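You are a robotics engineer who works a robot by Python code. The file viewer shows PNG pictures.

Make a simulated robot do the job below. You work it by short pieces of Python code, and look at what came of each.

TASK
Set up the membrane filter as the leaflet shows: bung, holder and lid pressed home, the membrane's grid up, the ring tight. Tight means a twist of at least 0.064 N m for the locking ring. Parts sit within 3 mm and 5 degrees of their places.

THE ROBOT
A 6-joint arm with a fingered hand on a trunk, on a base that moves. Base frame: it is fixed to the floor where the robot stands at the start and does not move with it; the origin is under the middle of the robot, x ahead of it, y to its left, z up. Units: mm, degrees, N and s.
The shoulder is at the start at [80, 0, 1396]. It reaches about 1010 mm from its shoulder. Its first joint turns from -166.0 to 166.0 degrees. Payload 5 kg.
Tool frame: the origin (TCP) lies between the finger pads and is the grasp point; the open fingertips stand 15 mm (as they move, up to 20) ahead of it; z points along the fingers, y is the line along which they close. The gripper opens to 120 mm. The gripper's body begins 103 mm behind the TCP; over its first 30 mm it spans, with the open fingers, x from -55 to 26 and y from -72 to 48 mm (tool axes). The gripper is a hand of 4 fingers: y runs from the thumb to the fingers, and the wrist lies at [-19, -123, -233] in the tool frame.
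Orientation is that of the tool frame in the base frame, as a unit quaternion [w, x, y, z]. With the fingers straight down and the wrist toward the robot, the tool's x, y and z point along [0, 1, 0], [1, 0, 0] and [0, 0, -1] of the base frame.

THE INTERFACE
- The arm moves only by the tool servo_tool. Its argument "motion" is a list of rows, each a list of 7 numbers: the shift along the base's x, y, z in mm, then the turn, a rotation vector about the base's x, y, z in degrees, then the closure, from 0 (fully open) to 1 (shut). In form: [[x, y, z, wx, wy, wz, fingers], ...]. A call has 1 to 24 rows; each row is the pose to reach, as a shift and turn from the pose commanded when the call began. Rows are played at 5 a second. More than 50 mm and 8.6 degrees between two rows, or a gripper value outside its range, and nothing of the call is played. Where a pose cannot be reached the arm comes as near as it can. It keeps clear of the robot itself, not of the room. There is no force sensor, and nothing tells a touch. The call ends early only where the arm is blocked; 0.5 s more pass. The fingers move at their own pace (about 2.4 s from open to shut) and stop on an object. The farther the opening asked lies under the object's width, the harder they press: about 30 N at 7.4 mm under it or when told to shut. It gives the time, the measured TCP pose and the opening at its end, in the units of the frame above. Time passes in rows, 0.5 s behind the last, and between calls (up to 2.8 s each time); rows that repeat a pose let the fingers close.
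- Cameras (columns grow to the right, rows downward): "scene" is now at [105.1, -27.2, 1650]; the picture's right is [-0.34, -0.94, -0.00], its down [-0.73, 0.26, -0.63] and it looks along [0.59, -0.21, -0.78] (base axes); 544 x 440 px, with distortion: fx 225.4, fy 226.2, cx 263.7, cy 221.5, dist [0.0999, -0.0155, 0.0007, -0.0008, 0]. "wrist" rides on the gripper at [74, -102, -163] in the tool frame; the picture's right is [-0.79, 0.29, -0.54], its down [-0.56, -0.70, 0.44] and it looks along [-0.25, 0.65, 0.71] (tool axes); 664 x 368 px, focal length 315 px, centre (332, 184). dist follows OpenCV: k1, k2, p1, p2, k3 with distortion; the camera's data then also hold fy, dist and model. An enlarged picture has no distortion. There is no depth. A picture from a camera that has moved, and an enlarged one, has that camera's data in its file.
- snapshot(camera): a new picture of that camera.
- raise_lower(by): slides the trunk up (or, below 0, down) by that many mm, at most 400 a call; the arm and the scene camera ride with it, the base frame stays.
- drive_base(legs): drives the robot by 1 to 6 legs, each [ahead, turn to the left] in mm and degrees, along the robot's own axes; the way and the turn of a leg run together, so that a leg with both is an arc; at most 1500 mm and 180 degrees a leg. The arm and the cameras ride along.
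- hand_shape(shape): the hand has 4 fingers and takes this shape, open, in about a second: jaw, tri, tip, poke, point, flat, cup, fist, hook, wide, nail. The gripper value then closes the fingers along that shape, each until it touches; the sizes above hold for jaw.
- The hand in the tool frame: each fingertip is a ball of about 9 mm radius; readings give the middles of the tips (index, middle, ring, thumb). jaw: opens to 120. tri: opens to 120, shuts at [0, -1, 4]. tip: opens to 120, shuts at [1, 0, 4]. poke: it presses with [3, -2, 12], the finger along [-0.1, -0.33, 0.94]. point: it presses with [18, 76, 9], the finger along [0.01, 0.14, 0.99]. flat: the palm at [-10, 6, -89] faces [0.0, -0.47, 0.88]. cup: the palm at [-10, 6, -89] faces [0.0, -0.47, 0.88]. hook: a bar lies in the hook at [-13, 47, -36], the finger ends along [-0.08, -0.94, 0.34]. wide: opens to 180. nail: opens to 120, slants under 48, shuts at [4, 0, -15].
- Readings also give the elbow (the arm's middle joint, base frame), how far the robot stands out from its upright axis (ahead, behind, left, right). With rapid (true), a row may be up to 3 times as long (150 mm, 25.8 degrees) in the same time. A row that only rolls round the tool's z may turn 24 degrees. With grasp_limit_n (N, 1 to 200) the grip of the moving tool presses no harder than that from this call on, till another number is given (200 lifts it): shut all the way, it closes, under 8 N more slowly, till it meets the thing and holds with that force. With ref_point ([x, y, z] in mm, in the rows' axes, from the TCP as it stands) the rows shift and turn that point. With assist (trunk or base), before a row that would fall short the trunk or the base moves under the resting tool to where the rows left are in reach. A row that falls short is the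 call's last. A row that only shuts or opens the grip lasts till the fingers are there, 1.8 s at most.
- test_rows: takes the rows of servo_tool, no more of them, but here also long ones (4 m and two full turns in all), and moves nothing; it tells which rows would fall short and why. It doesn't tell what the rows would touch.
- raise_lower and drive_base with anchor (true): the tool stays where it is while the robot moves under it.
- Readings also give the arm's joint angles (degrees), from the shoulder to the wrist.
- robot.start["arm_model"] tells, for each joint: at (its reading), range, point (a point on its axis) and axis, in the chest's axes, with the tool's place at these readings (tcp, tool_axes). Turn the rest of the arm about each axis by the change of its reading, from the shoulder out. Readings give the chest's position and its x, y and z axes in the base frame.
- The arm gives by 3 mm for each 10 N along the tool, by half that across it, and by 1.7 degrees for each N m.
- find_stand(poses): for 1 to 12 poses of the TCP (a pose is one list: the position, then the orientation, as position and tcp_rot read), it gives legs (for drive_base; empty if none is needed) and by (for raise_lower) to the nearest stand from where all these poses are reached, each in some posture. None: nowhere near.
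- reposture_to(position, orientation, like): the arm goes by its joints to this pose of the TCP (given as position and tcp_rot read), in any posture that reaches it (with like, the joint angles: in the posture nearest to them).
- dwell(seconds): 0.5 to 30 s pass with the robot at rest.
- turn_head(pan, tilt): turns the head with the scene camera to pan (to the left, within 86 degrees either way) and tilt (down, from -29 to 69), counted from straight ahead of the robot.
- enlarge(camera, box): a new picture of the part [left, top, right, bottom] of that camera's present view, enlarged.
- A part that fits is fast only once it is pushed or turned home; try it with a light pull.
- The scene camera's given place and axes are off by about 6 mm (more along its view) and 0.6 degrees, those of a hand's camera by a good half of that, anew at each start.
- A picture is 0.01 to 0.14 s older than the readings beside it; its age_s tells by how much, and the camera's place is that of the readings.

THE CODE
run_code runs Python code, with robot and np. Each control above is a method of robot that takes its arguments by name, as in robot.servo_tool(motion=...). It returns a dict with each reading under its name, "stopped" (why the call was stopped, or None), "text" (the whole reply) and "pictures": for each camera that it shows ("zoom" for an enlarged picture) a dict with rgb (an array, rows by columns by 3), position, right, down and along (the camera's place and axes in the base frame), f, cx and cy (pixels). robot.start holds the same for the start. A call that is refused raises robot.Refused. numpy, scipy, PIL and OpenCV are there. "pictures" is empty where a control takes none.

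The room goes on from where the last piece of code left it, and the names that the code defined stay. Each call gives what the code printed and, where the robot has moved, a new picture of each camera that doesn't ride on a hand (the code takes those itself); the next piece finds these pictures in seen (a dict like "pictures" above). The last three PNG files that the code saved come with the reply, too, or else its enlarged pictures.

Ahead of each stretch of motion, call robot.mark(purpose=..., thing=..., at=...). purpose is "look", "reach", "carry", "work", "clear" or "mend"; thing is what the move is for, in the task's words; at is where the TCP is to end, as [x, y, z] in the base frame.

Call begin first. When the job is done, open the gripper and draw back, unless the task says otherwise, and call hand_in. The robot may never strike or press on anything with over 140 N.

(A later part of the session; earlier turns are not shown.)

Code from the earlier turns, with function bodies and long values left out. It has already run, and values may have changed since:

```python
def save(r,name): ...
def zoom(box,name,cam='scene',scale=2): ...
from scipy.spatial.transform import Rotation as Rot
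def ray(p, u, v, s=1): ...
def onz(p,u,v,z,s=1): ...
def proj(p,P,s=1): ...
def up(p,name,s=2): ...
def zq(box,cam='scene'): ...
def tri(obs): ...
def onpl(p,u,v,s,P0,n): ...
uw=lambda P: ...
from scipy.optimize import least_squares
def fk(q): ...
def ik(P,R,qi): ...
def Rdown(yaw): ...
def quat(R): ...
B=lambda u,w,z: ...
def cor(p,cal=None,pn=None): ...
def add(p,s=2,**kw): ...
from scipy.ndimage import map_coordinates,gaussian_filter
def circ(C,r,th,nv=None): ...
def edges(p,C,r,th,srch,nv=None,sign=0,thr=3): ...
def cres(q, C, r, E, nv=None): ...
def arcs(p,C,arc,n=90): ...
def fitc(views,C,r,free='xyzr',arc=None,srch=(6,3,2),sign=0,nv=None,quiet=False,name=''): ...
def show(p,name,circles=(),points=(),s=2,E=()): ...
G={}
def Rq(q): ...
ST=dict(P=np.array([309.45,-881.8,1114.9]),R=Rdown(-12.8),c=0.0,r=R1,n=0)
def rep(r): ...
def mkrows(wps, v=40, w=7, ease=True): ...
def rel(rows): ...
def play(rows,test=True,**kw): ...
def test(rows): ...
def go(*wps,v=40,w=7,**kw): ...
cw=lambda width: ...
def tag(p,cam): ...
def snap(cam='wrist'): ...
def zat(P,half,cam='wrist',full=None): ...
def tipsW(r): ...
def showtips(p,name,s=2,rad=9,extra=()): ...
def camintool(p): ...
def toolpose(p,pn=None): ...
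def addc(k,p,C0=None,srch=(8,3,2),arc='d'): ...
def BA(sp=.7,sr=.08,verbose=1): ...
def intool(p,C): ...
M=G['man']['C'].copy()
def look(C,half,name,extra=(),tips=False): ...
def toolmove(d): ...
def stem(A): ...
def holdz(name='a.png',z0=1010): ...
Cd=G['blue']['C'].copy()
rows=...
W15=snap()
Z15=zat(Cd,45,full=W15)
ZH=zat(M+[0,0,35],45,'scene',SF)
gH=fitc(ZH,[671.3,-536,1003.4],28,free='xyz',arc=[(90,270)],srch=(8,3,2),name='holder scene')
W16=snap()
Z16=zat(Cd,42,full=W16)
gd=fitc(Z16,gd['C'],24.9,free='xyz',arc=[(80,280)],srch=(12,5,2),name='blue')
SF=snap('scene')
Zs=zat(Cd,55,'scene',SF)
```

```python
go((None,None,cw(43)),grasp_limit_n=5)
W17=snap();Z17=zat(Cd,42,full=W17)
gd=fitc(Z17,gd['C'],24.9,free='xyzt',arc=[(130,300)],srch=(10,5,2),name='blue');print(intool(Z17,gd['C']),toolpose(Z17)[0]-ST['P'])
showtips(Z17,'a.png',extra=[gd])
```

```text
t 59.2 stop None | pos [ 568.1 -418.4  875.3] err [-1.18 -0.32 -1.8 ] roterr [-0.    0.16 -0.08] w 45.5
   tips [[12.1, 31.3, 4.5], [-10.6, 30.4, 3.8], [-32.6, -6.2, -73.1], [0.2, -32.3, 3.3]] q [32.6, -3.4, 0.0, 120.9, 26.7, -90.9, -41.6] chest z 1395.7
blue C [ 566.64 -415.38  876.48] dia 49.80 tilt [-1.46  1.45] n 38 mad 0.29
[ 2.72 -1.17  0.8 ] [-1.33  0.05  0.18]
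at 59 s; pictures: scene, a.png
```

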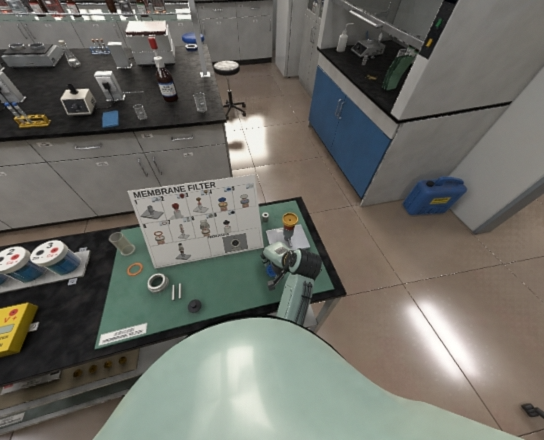

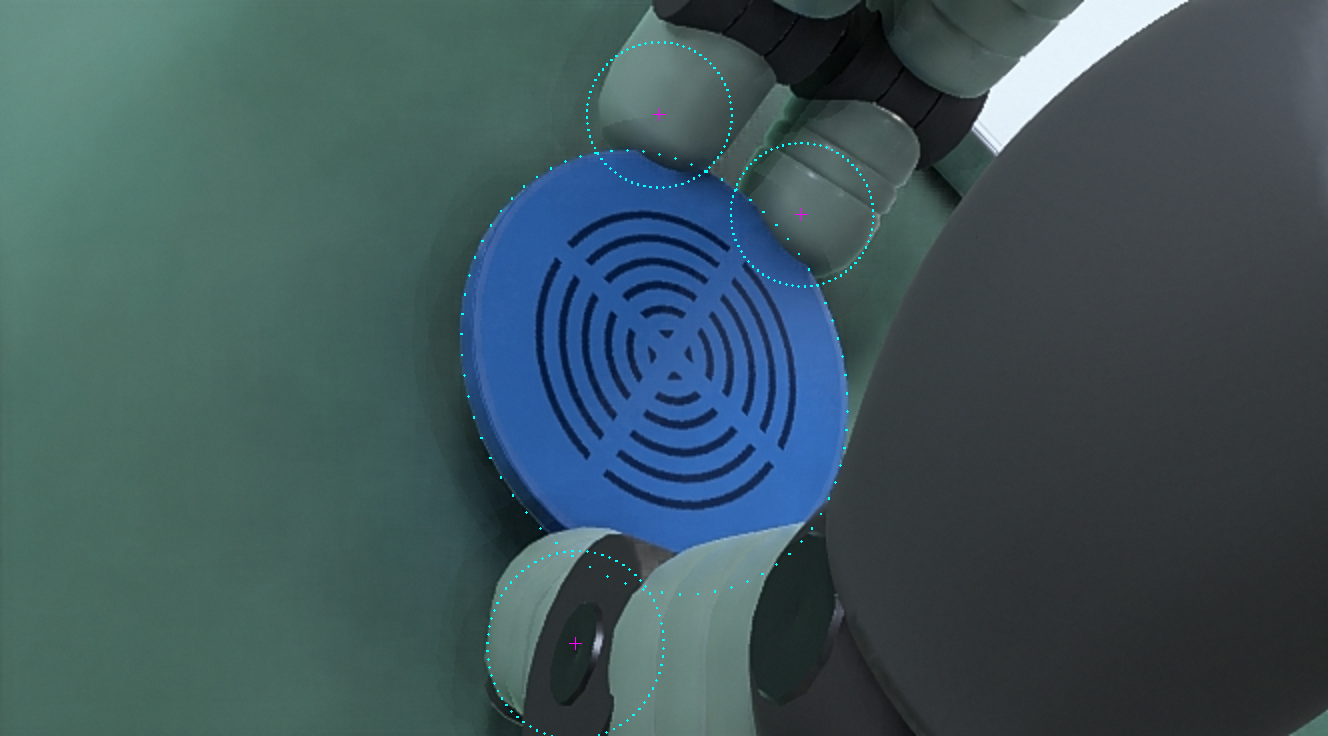

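```python
def gray(p,sg): 
    g=p['rgb'].astype(float).mean(2);a=gaussian_filter(g,sg);b=gaussian_filter(g,sg+8);return (a-b)/(b+5)
def mktex(p,C,rmax,mask=None,step=.3):
    xs=np.arange(-rmax,rmax+.01,step);X,Y=np.meshgrid(xs,xs);m=X**2+Y**2<rmax**2
    L=np.c_[X[m],Y[m],np.zeros(m.sum())]
    return dict(p=p,C=np.array(C),L=L,q=cor(p))
def texfit(T,p,C,rv=(0,0,0),free=(1,1,1,1,1,1),sel=None,name='',blur=(2.5,1.2,.7)):
    L=T['L'] if sel is None else T['L'][sel(T['L'])];q=cor(p);x=np.r_[np.array(C,float),rv].astype(float);m=np.array(free,bool)
    sc=(T['q']['f']/np.linalg.norm(T['C']-T['q']['position']))/(q['f']/np.linalg.norm(np.array(C)-q['position']))
    for sg in blur:
        uv=proj(T['q'],T['C']+L);ref=map_coordinates(gray(T['p'],sg*max(sc,.5)),[uv[:,1],uv[:,0]],order=1);g=gray(p,sg)
        def f(y):
            z=x.copy();z[m]=y[:-1];uv=proj(q,z[:3]+Rot.from_rotvec(np.radians(z[3:])).apply(L))
            return map_coordinates(g,[uv[:,1],uv[:,0]],order=1,mode='nearest')*y[-1]-ref
        s=least_squares(f,np.r_[x[m],1],loss='soft_l1',f_scale=ref.std()*.3,diff_step=None,x_scale='jac');x[m]=s.x[:-1]
    nv=Rot.from_rotvec(np.radians(x[3:])).apply([0,0,1.])
    print(name,'C',x[:3],'rot',x[3:],'resid %.2f'%(s.fun.std()/ref.std()))
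    return dict(C=x[:3].copy(),rv=x[3:].copy(),nv=nv)
gd0=fitc(Z16,[568.9,-417.6,873.1],24.9,free='xyz',arc=[(80,280)],srch=(4,2),name='blue ref')
TB=mktex(Z16,gd0['C'],19.5)
t=texfit(TB,Z15,[568.6,-417.5,873],name='check Z15');print(intool(Z15,t['C']))
t=texfit(TB,Z17,gd0['C']+[.8,.3,0],name='in hand');off=intool(Z17,t['C']);print(off)
HR=np.array([671.5,-535.7,1003.7])
Pt=HR+[0,0,14]-Rdown(3)@off+[1.0,0,0]
robot.mark(purpose='carry',thing='support disc',at=[float(x) for x in Pt-[0,0,5]])
rows=mkrows([(ST['P']+[0,0,10],3,None)],v=5,ease=False)
P0=ST['P'].copy();ST['P']=rows[-1][0].copy()
rows+=mkrows([(P0+[3,-4,70],3,None),([605,-458,1024],3,None),(Pt+[-12,14,3],3,None),(Pt,3,None)],v=26);ST['P']=P0
test(rows);play(rows)
W18=snap();Z18=zat(HR+[0,0,3],42,full=W18)
t=texfit(TB,Z18,toolpose(Z18)[0]+Rdown(3)@off,t['rv'],name='disc');print(intool(Z18,t['C']))
show(Z18,'a.png',[(t['C'],24.9,t['nv']),(HR,28),(HR-[0,0,14],28)])
SF18=snap('scene');Zs18=zat(HR+[0,0,3],42,'scene',SF18);show(Zs18,'b.png',[(t['C'],24.9,t['nv']),(HR,28),(HR-[0,0,14],28)])
```

```text
blue ref C [ 568.89 -417.59  873.14] dia 49.80 tilt  n 46 mad 0.09
check Z15 C [ 568.39 -417.43  873.24] rot [0.13 0.12 0.03] resid 0.09
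[-0.04  3.42 22.75]
in hand C [ 569.79 -416.89  873.44] rot [-1.49  0.59  1.3 ] resid 0.10
[1.04 1.9  3.84]
13 every row is in reach
fingertips at the last pose, as now bent (base frame): [[701.0, -523.0, 1017.0], [701.0, -546.0, 1017.0], [665.0, -570.0, 1094.0], [638.0, -539.0, 1018.0]]
t 62.3 stop None | pos [ 670.7 -537.  1021.8] err [ 0.05 -0.16  0.26] roterr [ 0.07  0.25 -0.08] w 44.8
   tips [[11.8, 31.3, 4.3], [-10.6, 30.4, 3.8], [-33.1, -5.8, -76.1], [0.2, -32.3, 3.3]] q [33.9, 26.7, 0.0, 106.8, 28.4, -105.7, -35.0] chest z 1395.7
disc C [ 672.16 -535.31 1018.58] rot [-2.21  0.9   1.03] resid 0.11
[0.97 2.02 3.96]
at 62 s; pictures: scene, a.png, b.png
```

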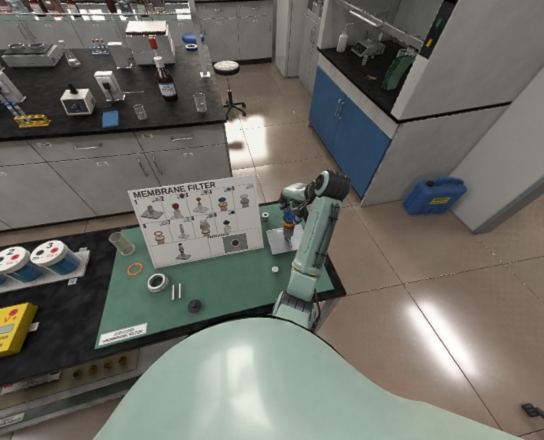

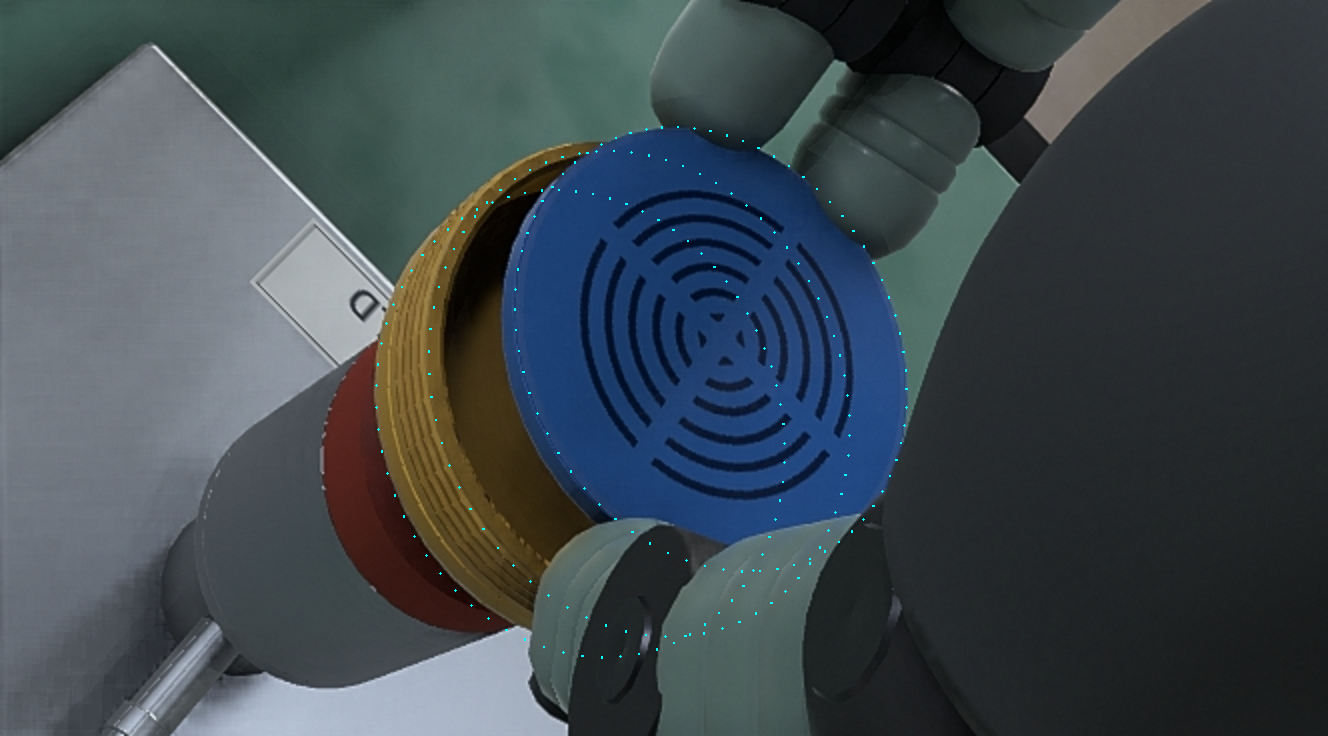

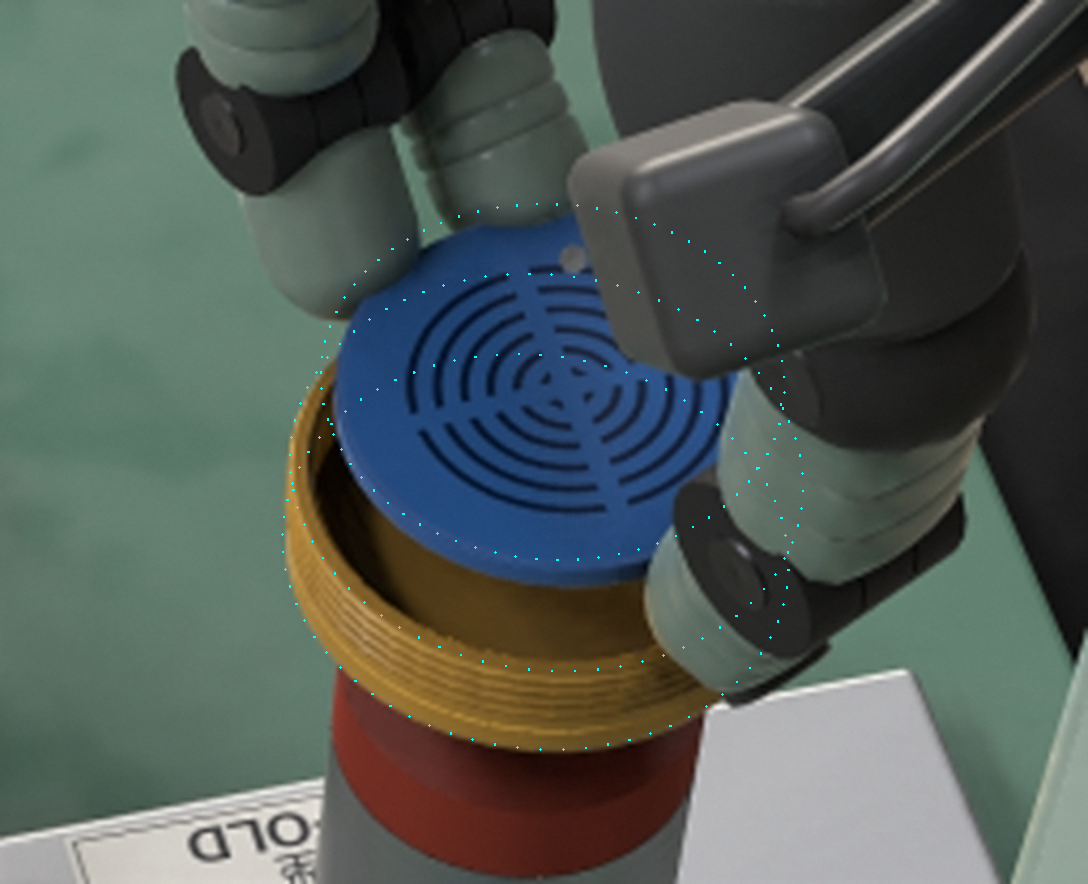

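```python
def holderfit(p,H0=None,name='H',a_rim=None,a_bot=None):
    H0=HR if H0 is None else H0
    g1=fitc(p,H0-[0,0,14],28,free='xy',arc=a_bot or [(-75,5)],srch=(8,3,2),name=name+' bottom')
    g2=fitc(p,g1['C']+[0,0,14],28,free='xy',arc=a_rim or [(-125,-85)],srch=(3,2),name=name+' rim')
    q=cor(p)
    def f(x): return np.r_[cres(q,np.r_[x,H0[2]-14],28,g1['E'][0][1]),cres(q,np.r_[x,H0[2]],28,g2['E'][0][1])]
    s=least_squares(f,g1['C'][:2],loss='cauchy',f_scale=.5);print(name,s.x,'mad %.2f'%np.median(abs(s.fun)));return np.r_[s.x,H0[2]]
def relst(obs):
    A=np.zeros((3,3));b=np.zeros(3)
    for p,H,C in obs:
        o=cor(p)['position'];d=(C-o)/np.linalg.norm(C-o);Mx=np.eye(3)-np.outer(d,d);A+=Mx;b+=Mx@(C-H)
    X=np.linalg.solve(A,b)
    res=[]
    for p,H,C in obs:
        o=cor(p)['position'];d=(C-o)/np.linalg.norm(C-o);res.append(np.linalg.norm((np.eye(3)-np.outer(d,d))@(C-H-X)))
    print('stereo offset',X,'miss',np.array(res),' single:',[C-H for p,H,C in obs]);return X
# reference checks on the unoccluded scene view
fitc(ZH,np.r_[gH['C'][:2],gH['C'][2]-14],28,free='z',arc=[(-70,70)],srch=(4,2),name='wall bottom ref');print(gH['C'])
Hw=holderfit(Z18,name='wrist');Hs=holderfit(Zs18,name='scene',a_bot=[(-80,35)],a_rim=[(-125,-90)])
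ts=texfit(TB,Zs18,t['C']+[-1,-1,0],t['rv'],free=(1,1,0,0,0,1),sel=lambda L:(L[:,1]>-6+0.3*L[:,0])|(L[:,0]<-9),name='disc scene')
X=relst([(Z18,Hw,t['C']),(Zs18,Hs,ts['C'])])
gb=fitc(Z18,M,21,free='xy',arc=[(-70,15)],srch=(8,3,2),name='bung lower edge');gb=fitc(Zs18,M,21,free='xy',arc=[(-80,70)],srch=(8,3,2),name='bung lower edge scene')
show(Z18,'a.png',[(t['C'],24.9,t['nv']),(Hw,28),(Hw-[0,0,14],28)]);show(Zs18,'b.png',[(ts['C'],24.9,ts['nv']),(Hs,28),(Hs-[0,0,14],28)])
```

```text
wall bottom ref C [ 670.2  -535.19  991.25] dia 56.00 tilt  n 36 mad 0.23
[ 670.2  -535.19 1004.6 ]
wrist bottom C [ 672.49 -534.85  989.7 ] dia 56.00 tilt  n 19 mad 0.06
wrist rim C [ 672.46 -534.87 1003.7 ] dia 56.00 tilt  n 9 mad 0.14
wrist [ 672.47 -534.86] mad 0.11
scene bottom C [ 671.08 -535.86  989.7 ] dia 56.00 tilt  n 29 mad 0.10
scene rim C [ 671.   -536.02 1003.7 ] dia 56.00 tilt  n 7 mad 0.12
scene [ 671.02 -535.89] mad 0.15
disc scene C [ 670.59 -536.11 1018.58] rot [-2.21  0.9   1.11] resid 0.27
stereo offset [ 1.72 -1.79 11.7 ] miss [0.03 0.03]  single: [array([-0.31, -0.45, 14.88]), array([-0.43, -0.22, 14.88])]
bung lower edge C [ 672.27 -535.12  956.77] dia 42.00 tilt  n 21 mad 0.31
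bung lower edge scene C [ 670.95 -536.01  956.77] dia 42.00 tilt  n 34 mad 0.10
at 62 s; pictures: a.png, b.png
```

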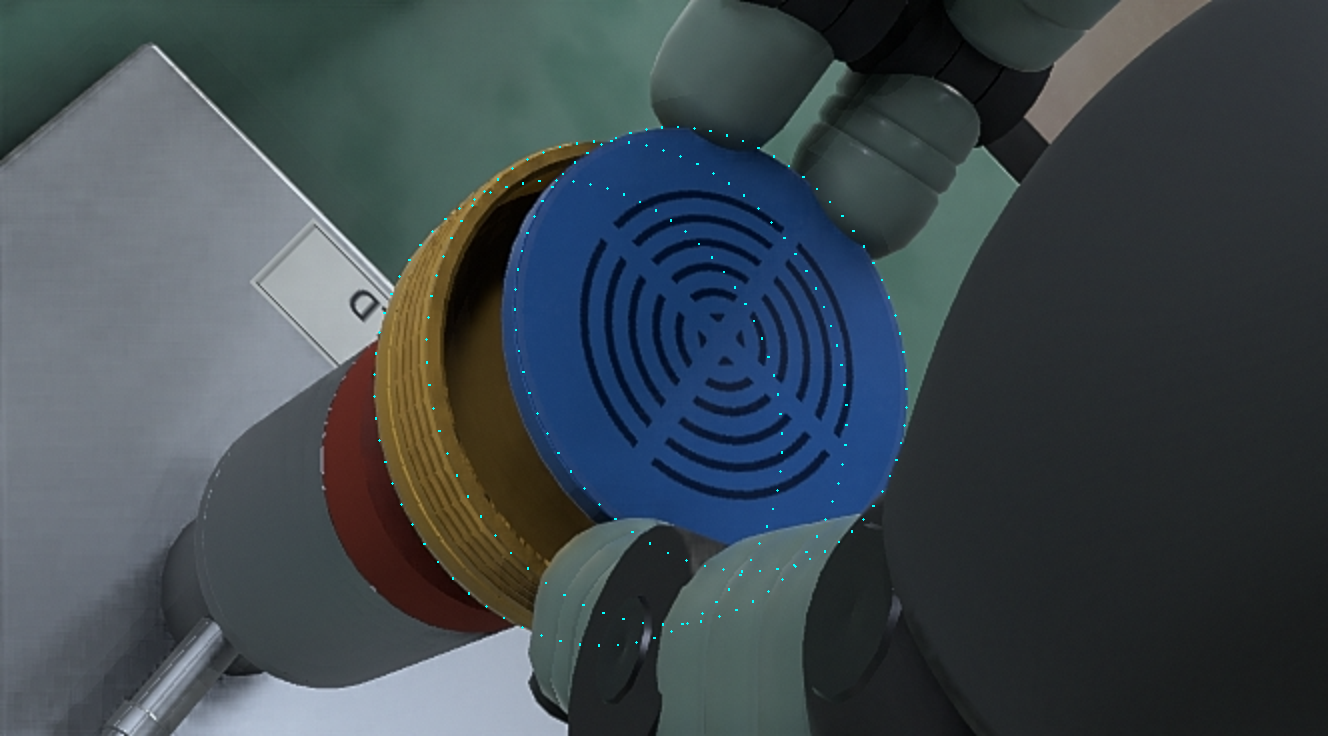

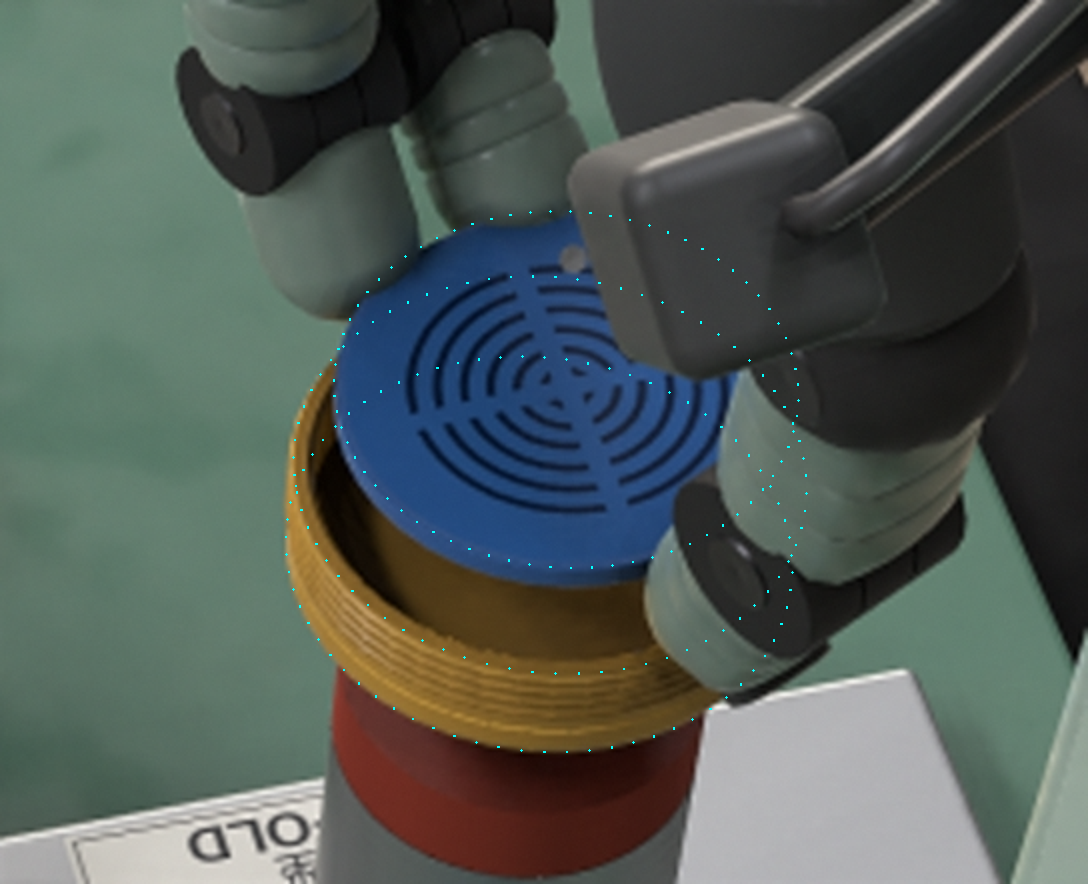

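```python
dR=Rot.from_rotvec(np.radians([2.0,-0.8,0])).as_matrix();Rn=dR@ST['R']
off=np.array([0.97,2.02,3.96])
Pn=ST['P']+ST['R']@off-Rn@off+[-0.1,0.7,-5.2]
play([((ST['P']+Pn)/2+[0,0,.6],Rot.from_rotvec(np.radians([1.3,-0.5,0])).as_matrix()@ST['R'],ST['c']),(Pn,Rn,ST['c'])])
W19=snap();Z19=zat(HR+[0,0,3],40,full=W19)
t=texfit(TB,Z19,toolpose(Z19)[0]+Rn@off,[0,0,1],name='disc');print(intool(Z19,t['C']),toolpose(Z19)[0]-ST['P'],ST['P'])
Hw=holderfit(Z19,name='wrist',a_rim=[(-112,-85)]);print('offset',t['C']-Hw)
show(Z19,'a.png',[(t['C'],24.9,t['nv']),(Hw,28),(Hw-[0,0,14],28)])
```

```text
t 62.9 stop None | pos [ 669.8 -535.8 1018.7] err [-0.7   0.48  2.43] roterr [-0.03 -0.12  0.08] w 45.1
   tips [[11.8, 31.3, 4.3], [-10.6, 30.4, 3.8], [-33.1, -5.8, -76.1], [0.2, -32.3, 3.3]] q [34.7, 26.2, 0.0, 106.1, 30.6, -104.8, -34.7] chest z 1395.8
disc C [ 671.8  -534.85 1014.85] rot [-1.5  -0.46  1.1 ] resid 0.12
[0.95 2.03 3.88] [-0.75  0.25  2.39] [ 670.5  -536.28 1016.27]
wrist bottom C [ 672.23 -535.39  989.7 ] dia 56.00 tilt  n 20 mad 0.14
wrist rim C [ 671.63 -535.03 1003.7 ] dia 56.00 tilt  n 6 mad 0.30
wrist [ 672.2  -535.41] mad 0.18
offset [-0.4   0.56 11.15]
at 63 s; pictures: scene, a.png
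```

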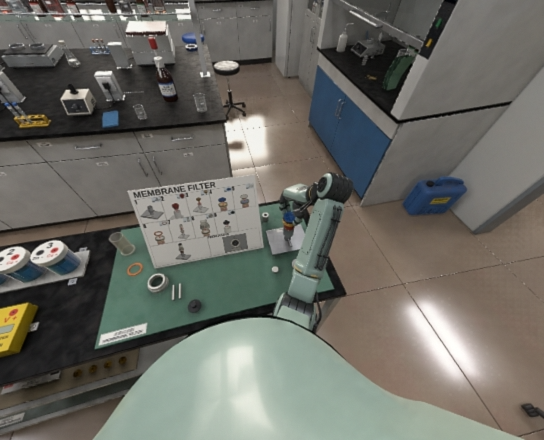

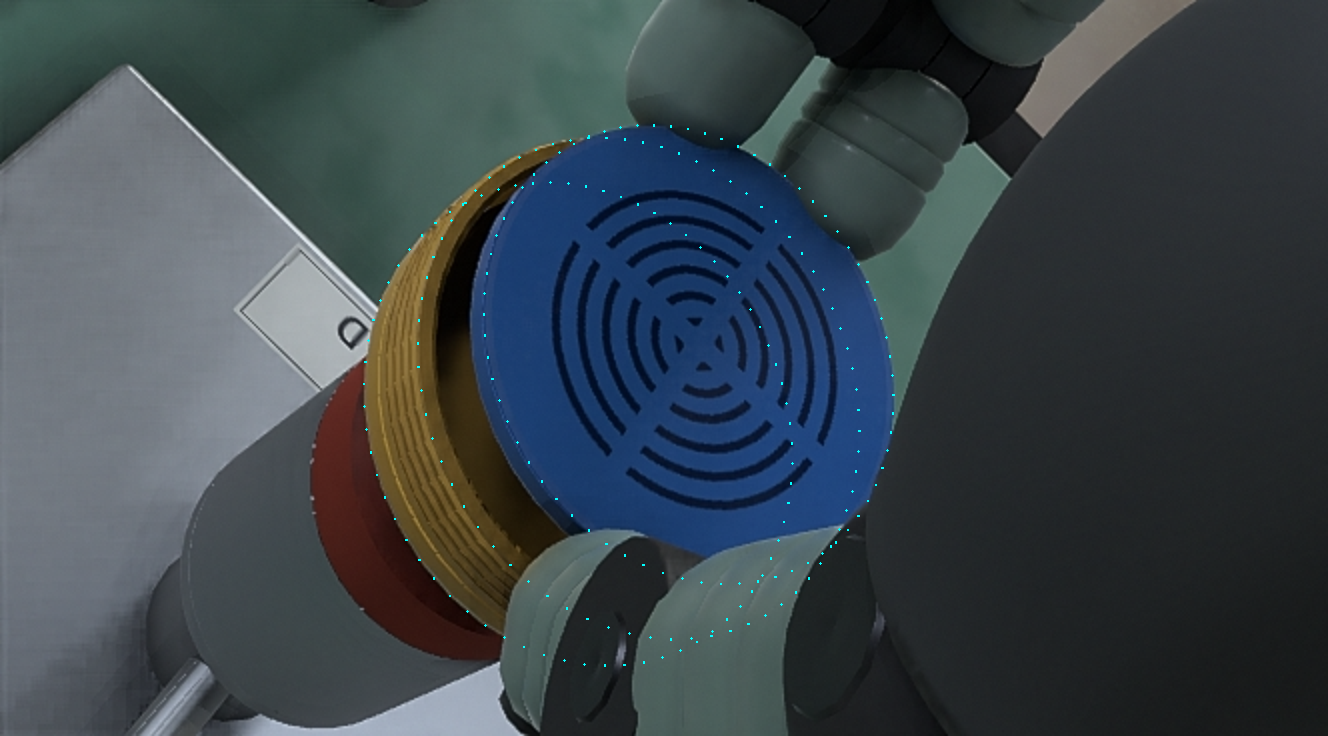

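```python
r=robot.snapshot(camera='wrist');print(r['text'][:400])
W19=snap();Z19=zat(HR+[0,0,3],40,full=W19)
t=texfit(TB,Z19,toolpose(Z19)[0]+Rn@off,[0,0,1],name='disc');print(intool(Z19,t['C']),toolpose(Z19)[0]-ST['P'],ST['P'])
Hw=holderfit(Z19,name='wrist',a_rim=[(-112,-85)]);print('offset',t['C']-Hw)
show(Z19,'a.png',[(t['C'],24.9,t['nv']),(Hw,28),(Hw-[0,0,14],28)])
```

```text
taken
disc C [ 671.79 -534.85 1014.85] rot [-1.5  -0.46  1.09] resid 0.12
[0.95 2.03 3.88] [-0.75  0.25  2.39] [ 670.5  -536.28 1016.27]
wrist bottom C [ 672.23 -535.39  989.7 ] dia 56.00 tilt  n 20 mad 0.13
wrist rim C [ 671.64 -535.04 1003.7 ] dia 56.00 tilt  n 6 mad 0.30
wrist [ 672.2  -535.41] mad 0.17
offset [-0.4   0.56 11.15]
at 63 s; pictures: a.png
```

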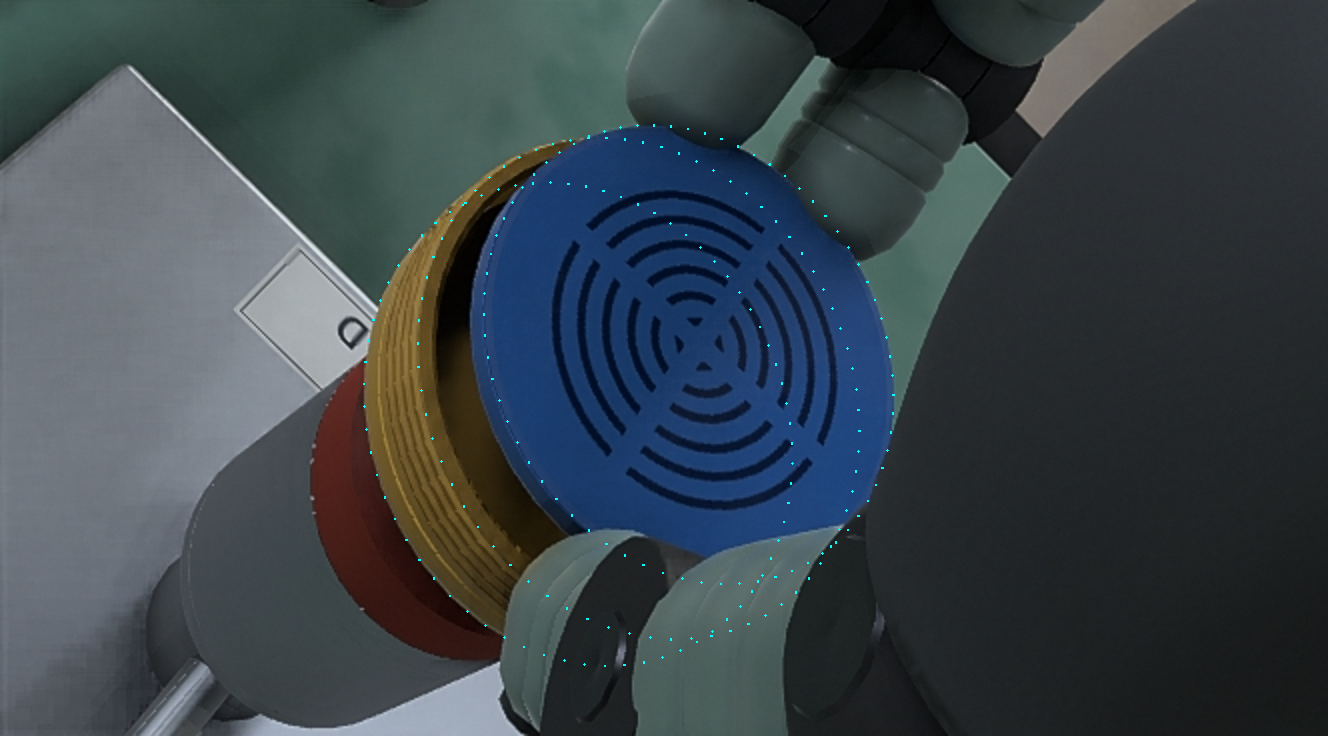

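```python
rep(robot.dwell(seconds=0.5))
W19=snap();Z19=zat(HR+[0,0,3],40,full=W19)
t=texfit(TB,Z19,toolpose(Z19)[0]+Rn@off,[0,0,1],name='disc');print(intool(Z19,t['C']),toolpose(Z19)[0]-ST['P'],ST['P'])
Hw=holderfit(Z19,name='wrist',a_rim=[(-112,-85)]);print('offset',t['C']-Hw)
show(Z19,'a.png',[(t['C'],24.9,t['nv']),(Hw,28),(Hw-[0,0,14],28)])
```

```text
t 63.4 stop None | pos [ 669.9 -535.7 1018.5] err [-0.6   0.58  2.23] roterr [-0.03 -0.28 -0.09] w 45.6
   tips [[11.8, 31.3, 4.3], [-10.6, 30.4, 3.8], [-33.1, -5.8, -76.1], [0.2, -32.3, 3.3]] q [34.8, 26.2, 0.0, 106.1, 30.7, -104.6, -34.7] chest z 1395.7
disc C [ 671.1  -534.6  1013.81] rot [-1.82 -0.73  1.02] resid 0.12
[0.97 2.02 3.85] [-1.44  0.47  1.32] [ 670.5  -536.28 1016.27]
wrist bottom C [ 671.09 -535.07  989.7 ] dia 56.00 tilt  n 20 mad 0.10
wrist rim C [ 670.82 -535.04 1003.7 ] dia 56.00 tilt  n 6 mad 0.05
wrist [ 671.03 -535.12] mad 0.21
offset [ 0.07  0.51 10.11]
at 63 s; pictures: scene, a.png
```

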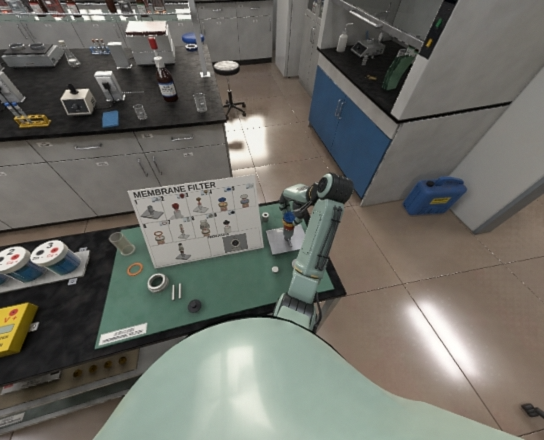

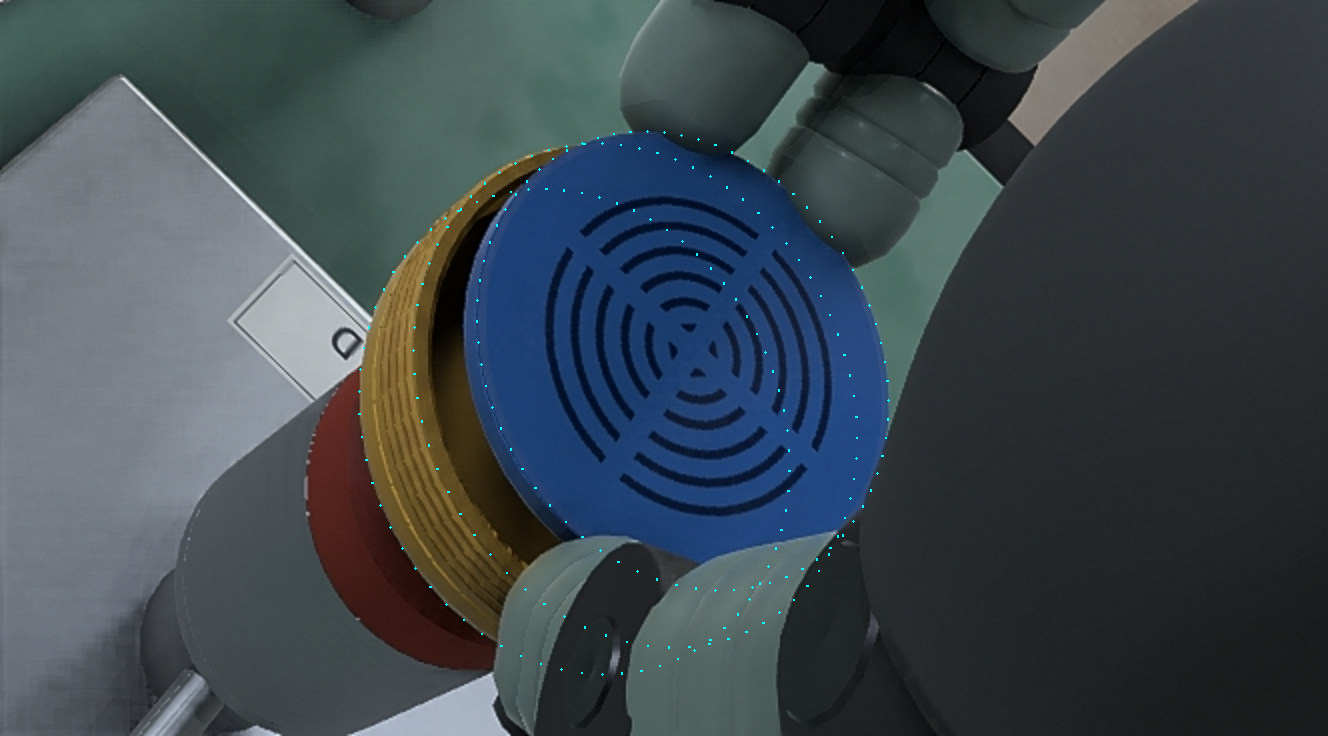

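```python
robot.mark(purpose='clear',thing='support disc',at=[670.5,-536,1016])
play([(ST['P'],ST['R'],cw(66))])
W20=snap();Z20=zat(HR,42,full=W20)
Hw=holderfit(Z20,name='wrist')
show(Z20,'a.png',[(Hw-[0,0,7],24.9)])
```

```text
t 65.0 stop None | pos [ 669.8 -535.7 1015.3] err [-0.7   0.58 -0.97] roterr [ 0.04  0.29 -0.08] w 65.3
   tips [[11.3, 42.3, 4.7], [-11.2, 42.9, 4.0], [-33.0, -7.9, -66.5], [0.4, -42.5, 3.5]] q [34.8, 26.1, 0.0, 105.8, 30.6, -104.7, -34.7] chest z 1395.7
wrist bottom C [ 672.6 -535.4  989.7] dia 56.00 tilt  n 20 mad 0.13
wrist rim C [ 672.41 -535.25 1003.7 ] dia 56.00 tilt  n 11 mad 0.07
wrist [ 672.57 -535.41] mad 0.14
at 65 s; pictures: scene, a.png
```

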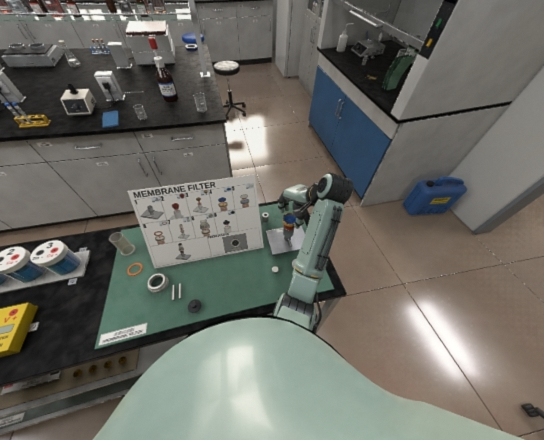

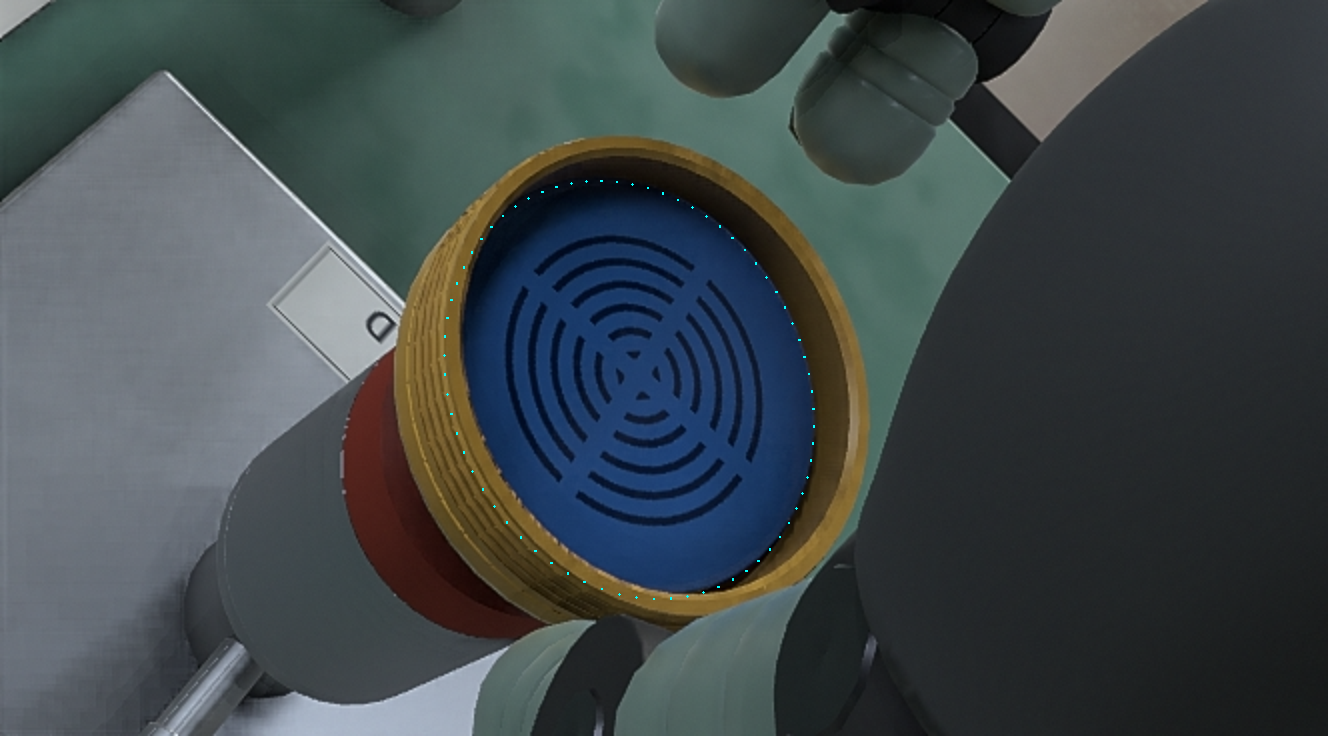

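```python
t=texfit(TB,Z20,Hw-[0,0,7],[0,0,1],name='disc');gr=fitc(Z20,Hw,28,free='xyz',arc=[(95,275)],srch=(3,2),name='rim');print('disc rel rim',t['C']-gr['C'],intool(Z20,gr['C']),toolpose(Z20)[0]-ST['P'])
Cm=G['memb']['C'].copy()
robot.mark(purpose='reach',thing='membrane',at=[float(Cm[0]),float(Cm[1]),874])
rows=mkrows([(ST['P']+[-4,0,13],3,cw(66)),([590,-523,1026],3,None),([556,-517.5,985],3,None),([Cm[0]-.6,Cm[1]+.2,895],3,None)],v=30);test(rows);play(rows)
W21=snap();Z21=zat(Cm,42,full=W21)
gm=fitc(Z21,Cm,25,free='xyz',arc=[(80,280)],srch=(12,5,2),name='memb');print(intool(Z21,gm['C']),toolpose(Z21)[0]-ST['P'])
showtips(Z21,'a.png',extra=[gm]);up(W21,'b.png')
fitc(Z21,gm['C']-[0,0,1],25,free='z',arc=[(-60,60)],srch=(4,2),name='memb lower edge');
```

```text
disc C [ 672.76 -534.81  997.39] rot [0.02 0.68 3.55] resid 0.18
rim C [ 671.81 -535.1  1004.58] dia 56.00 tilt  n 46 mad 0.12
disc rel rim [ 0.95  0.29 -7.2 ] [ 0.18  2.16 11.86] [-1.01  0.46  0.13]
9 every row is in reach
fingertips at the last pose, as now bent (base frame): [[591.0, -503.0, 890.0], [593.0, -525.0, 891.0], [543.0, -550.0, 961.0], [506.0, -519.0, 892.0]]
t 67.4 stop None | pos [ 550.3 -515.3  894.2] err [ 0.58  1.1  -0.8 ] roterr [-0.08  0.08  0.08] w 65.8
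   tips [[11.3, 42.3, 4.7], [-11.2, 42.9, 4.0], [-33.0, -7.9, -66.5], [0.4, -42.5, 3.5]] q [44.4, 6.3, 0.0, 112.8, 31.7, -97.5, -49.9] chest z 1395.7
memb C [ 550.46 -516.82  870.64] dia 50.00 tilt  n 51 mad 0.14
[-0.8  1.  24.1] [-0.27  0.28 -0.26]
memb lower edge C [ 550.46 -516.82  869.89] dia 50.00 tilt  n 24 mad 0.23
at 67 s; pictures: scene, a.png, b.png
```

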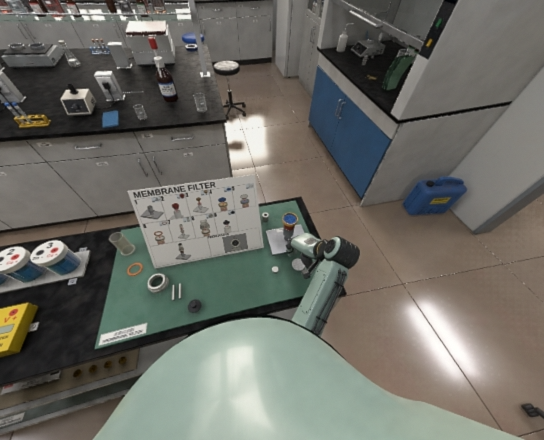

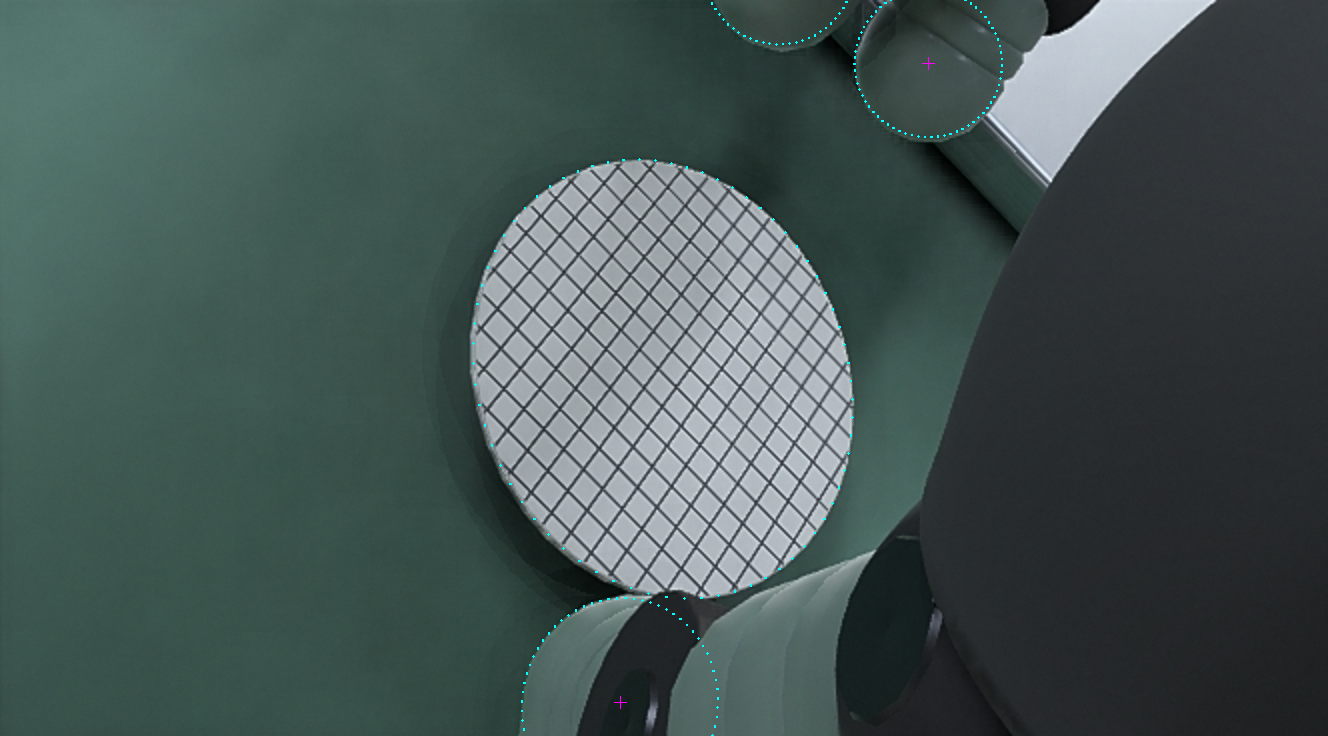

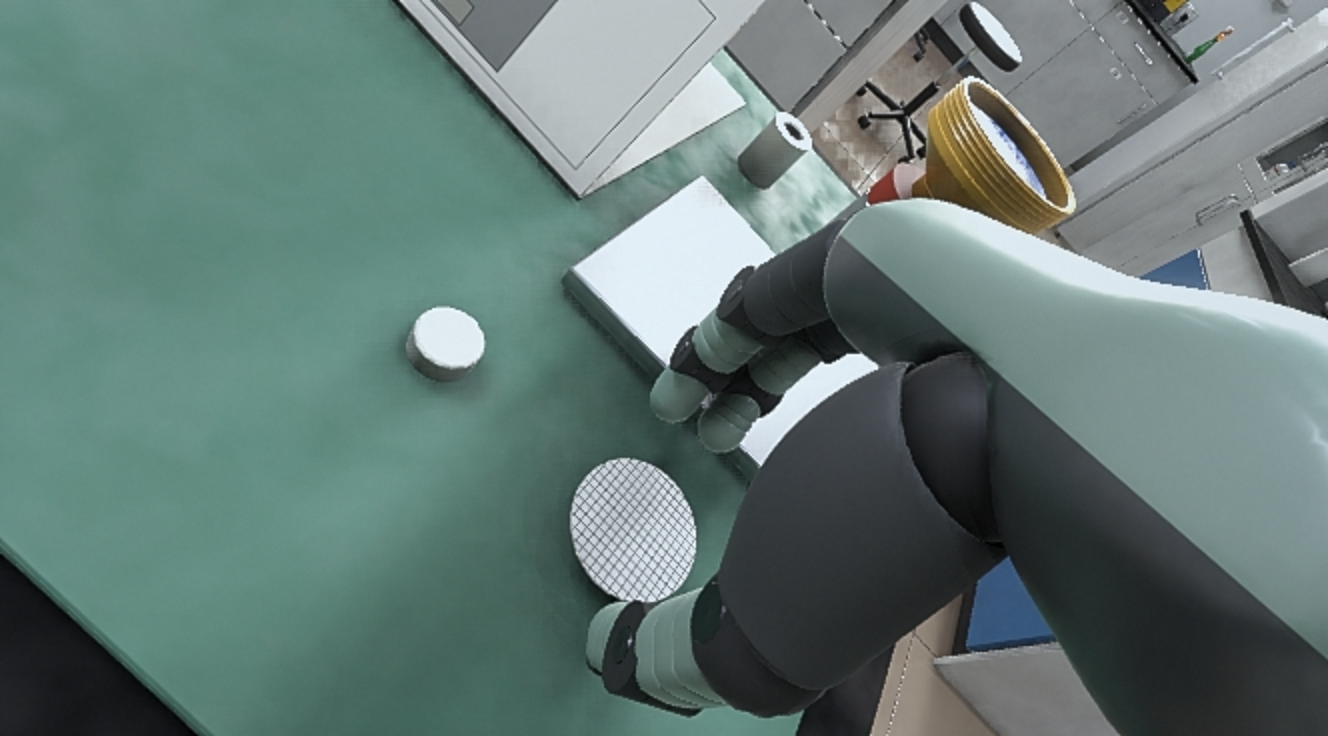

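```python
Zn=zat(M+[0,0,20],35,full=W21);show(Zn,'b.png')
go((toolmove([-1.1,-0.5,19.9]),3,cw(60)),v=7)
W22=snap();Z22=zat(Cm,42,full=W22)
gm=fitc(Z22,gm['C'],25,free='xyz',arc=[(80,280)],srch=(12,5,2),name='memb');print(intool(Z22,gm['C']),toolpose(Z22)[0]-ST['P'])
showtips(Z22,'a.png',extra=[gm])
```

```text
t 68.5 stop None | pos [ 549.1 -515.8  874.5] err [-0.18  1.72 -0.6 ] roterr [-0.    0.16 -0.  ] w 60.2
   tips [[10.9, 39.0, 4.5], [-11.1, 38.8, 4.1], [-33.0, -7.9, -66.5], [-0.4, -39.8, 3.1]] q [44.7, 5.4, 0.0, 110.6, 31.7, -94.9, -51.7] chest z 1395.7
memb C [ 550.79 -516.16  870.8 ] dia 50.00 tilt  n 51 mad 0.11
[0.51 2.2  5.06] [-0.66  0.75  0.76]
at 69 s; pictures: scene, b.png, a.png
```

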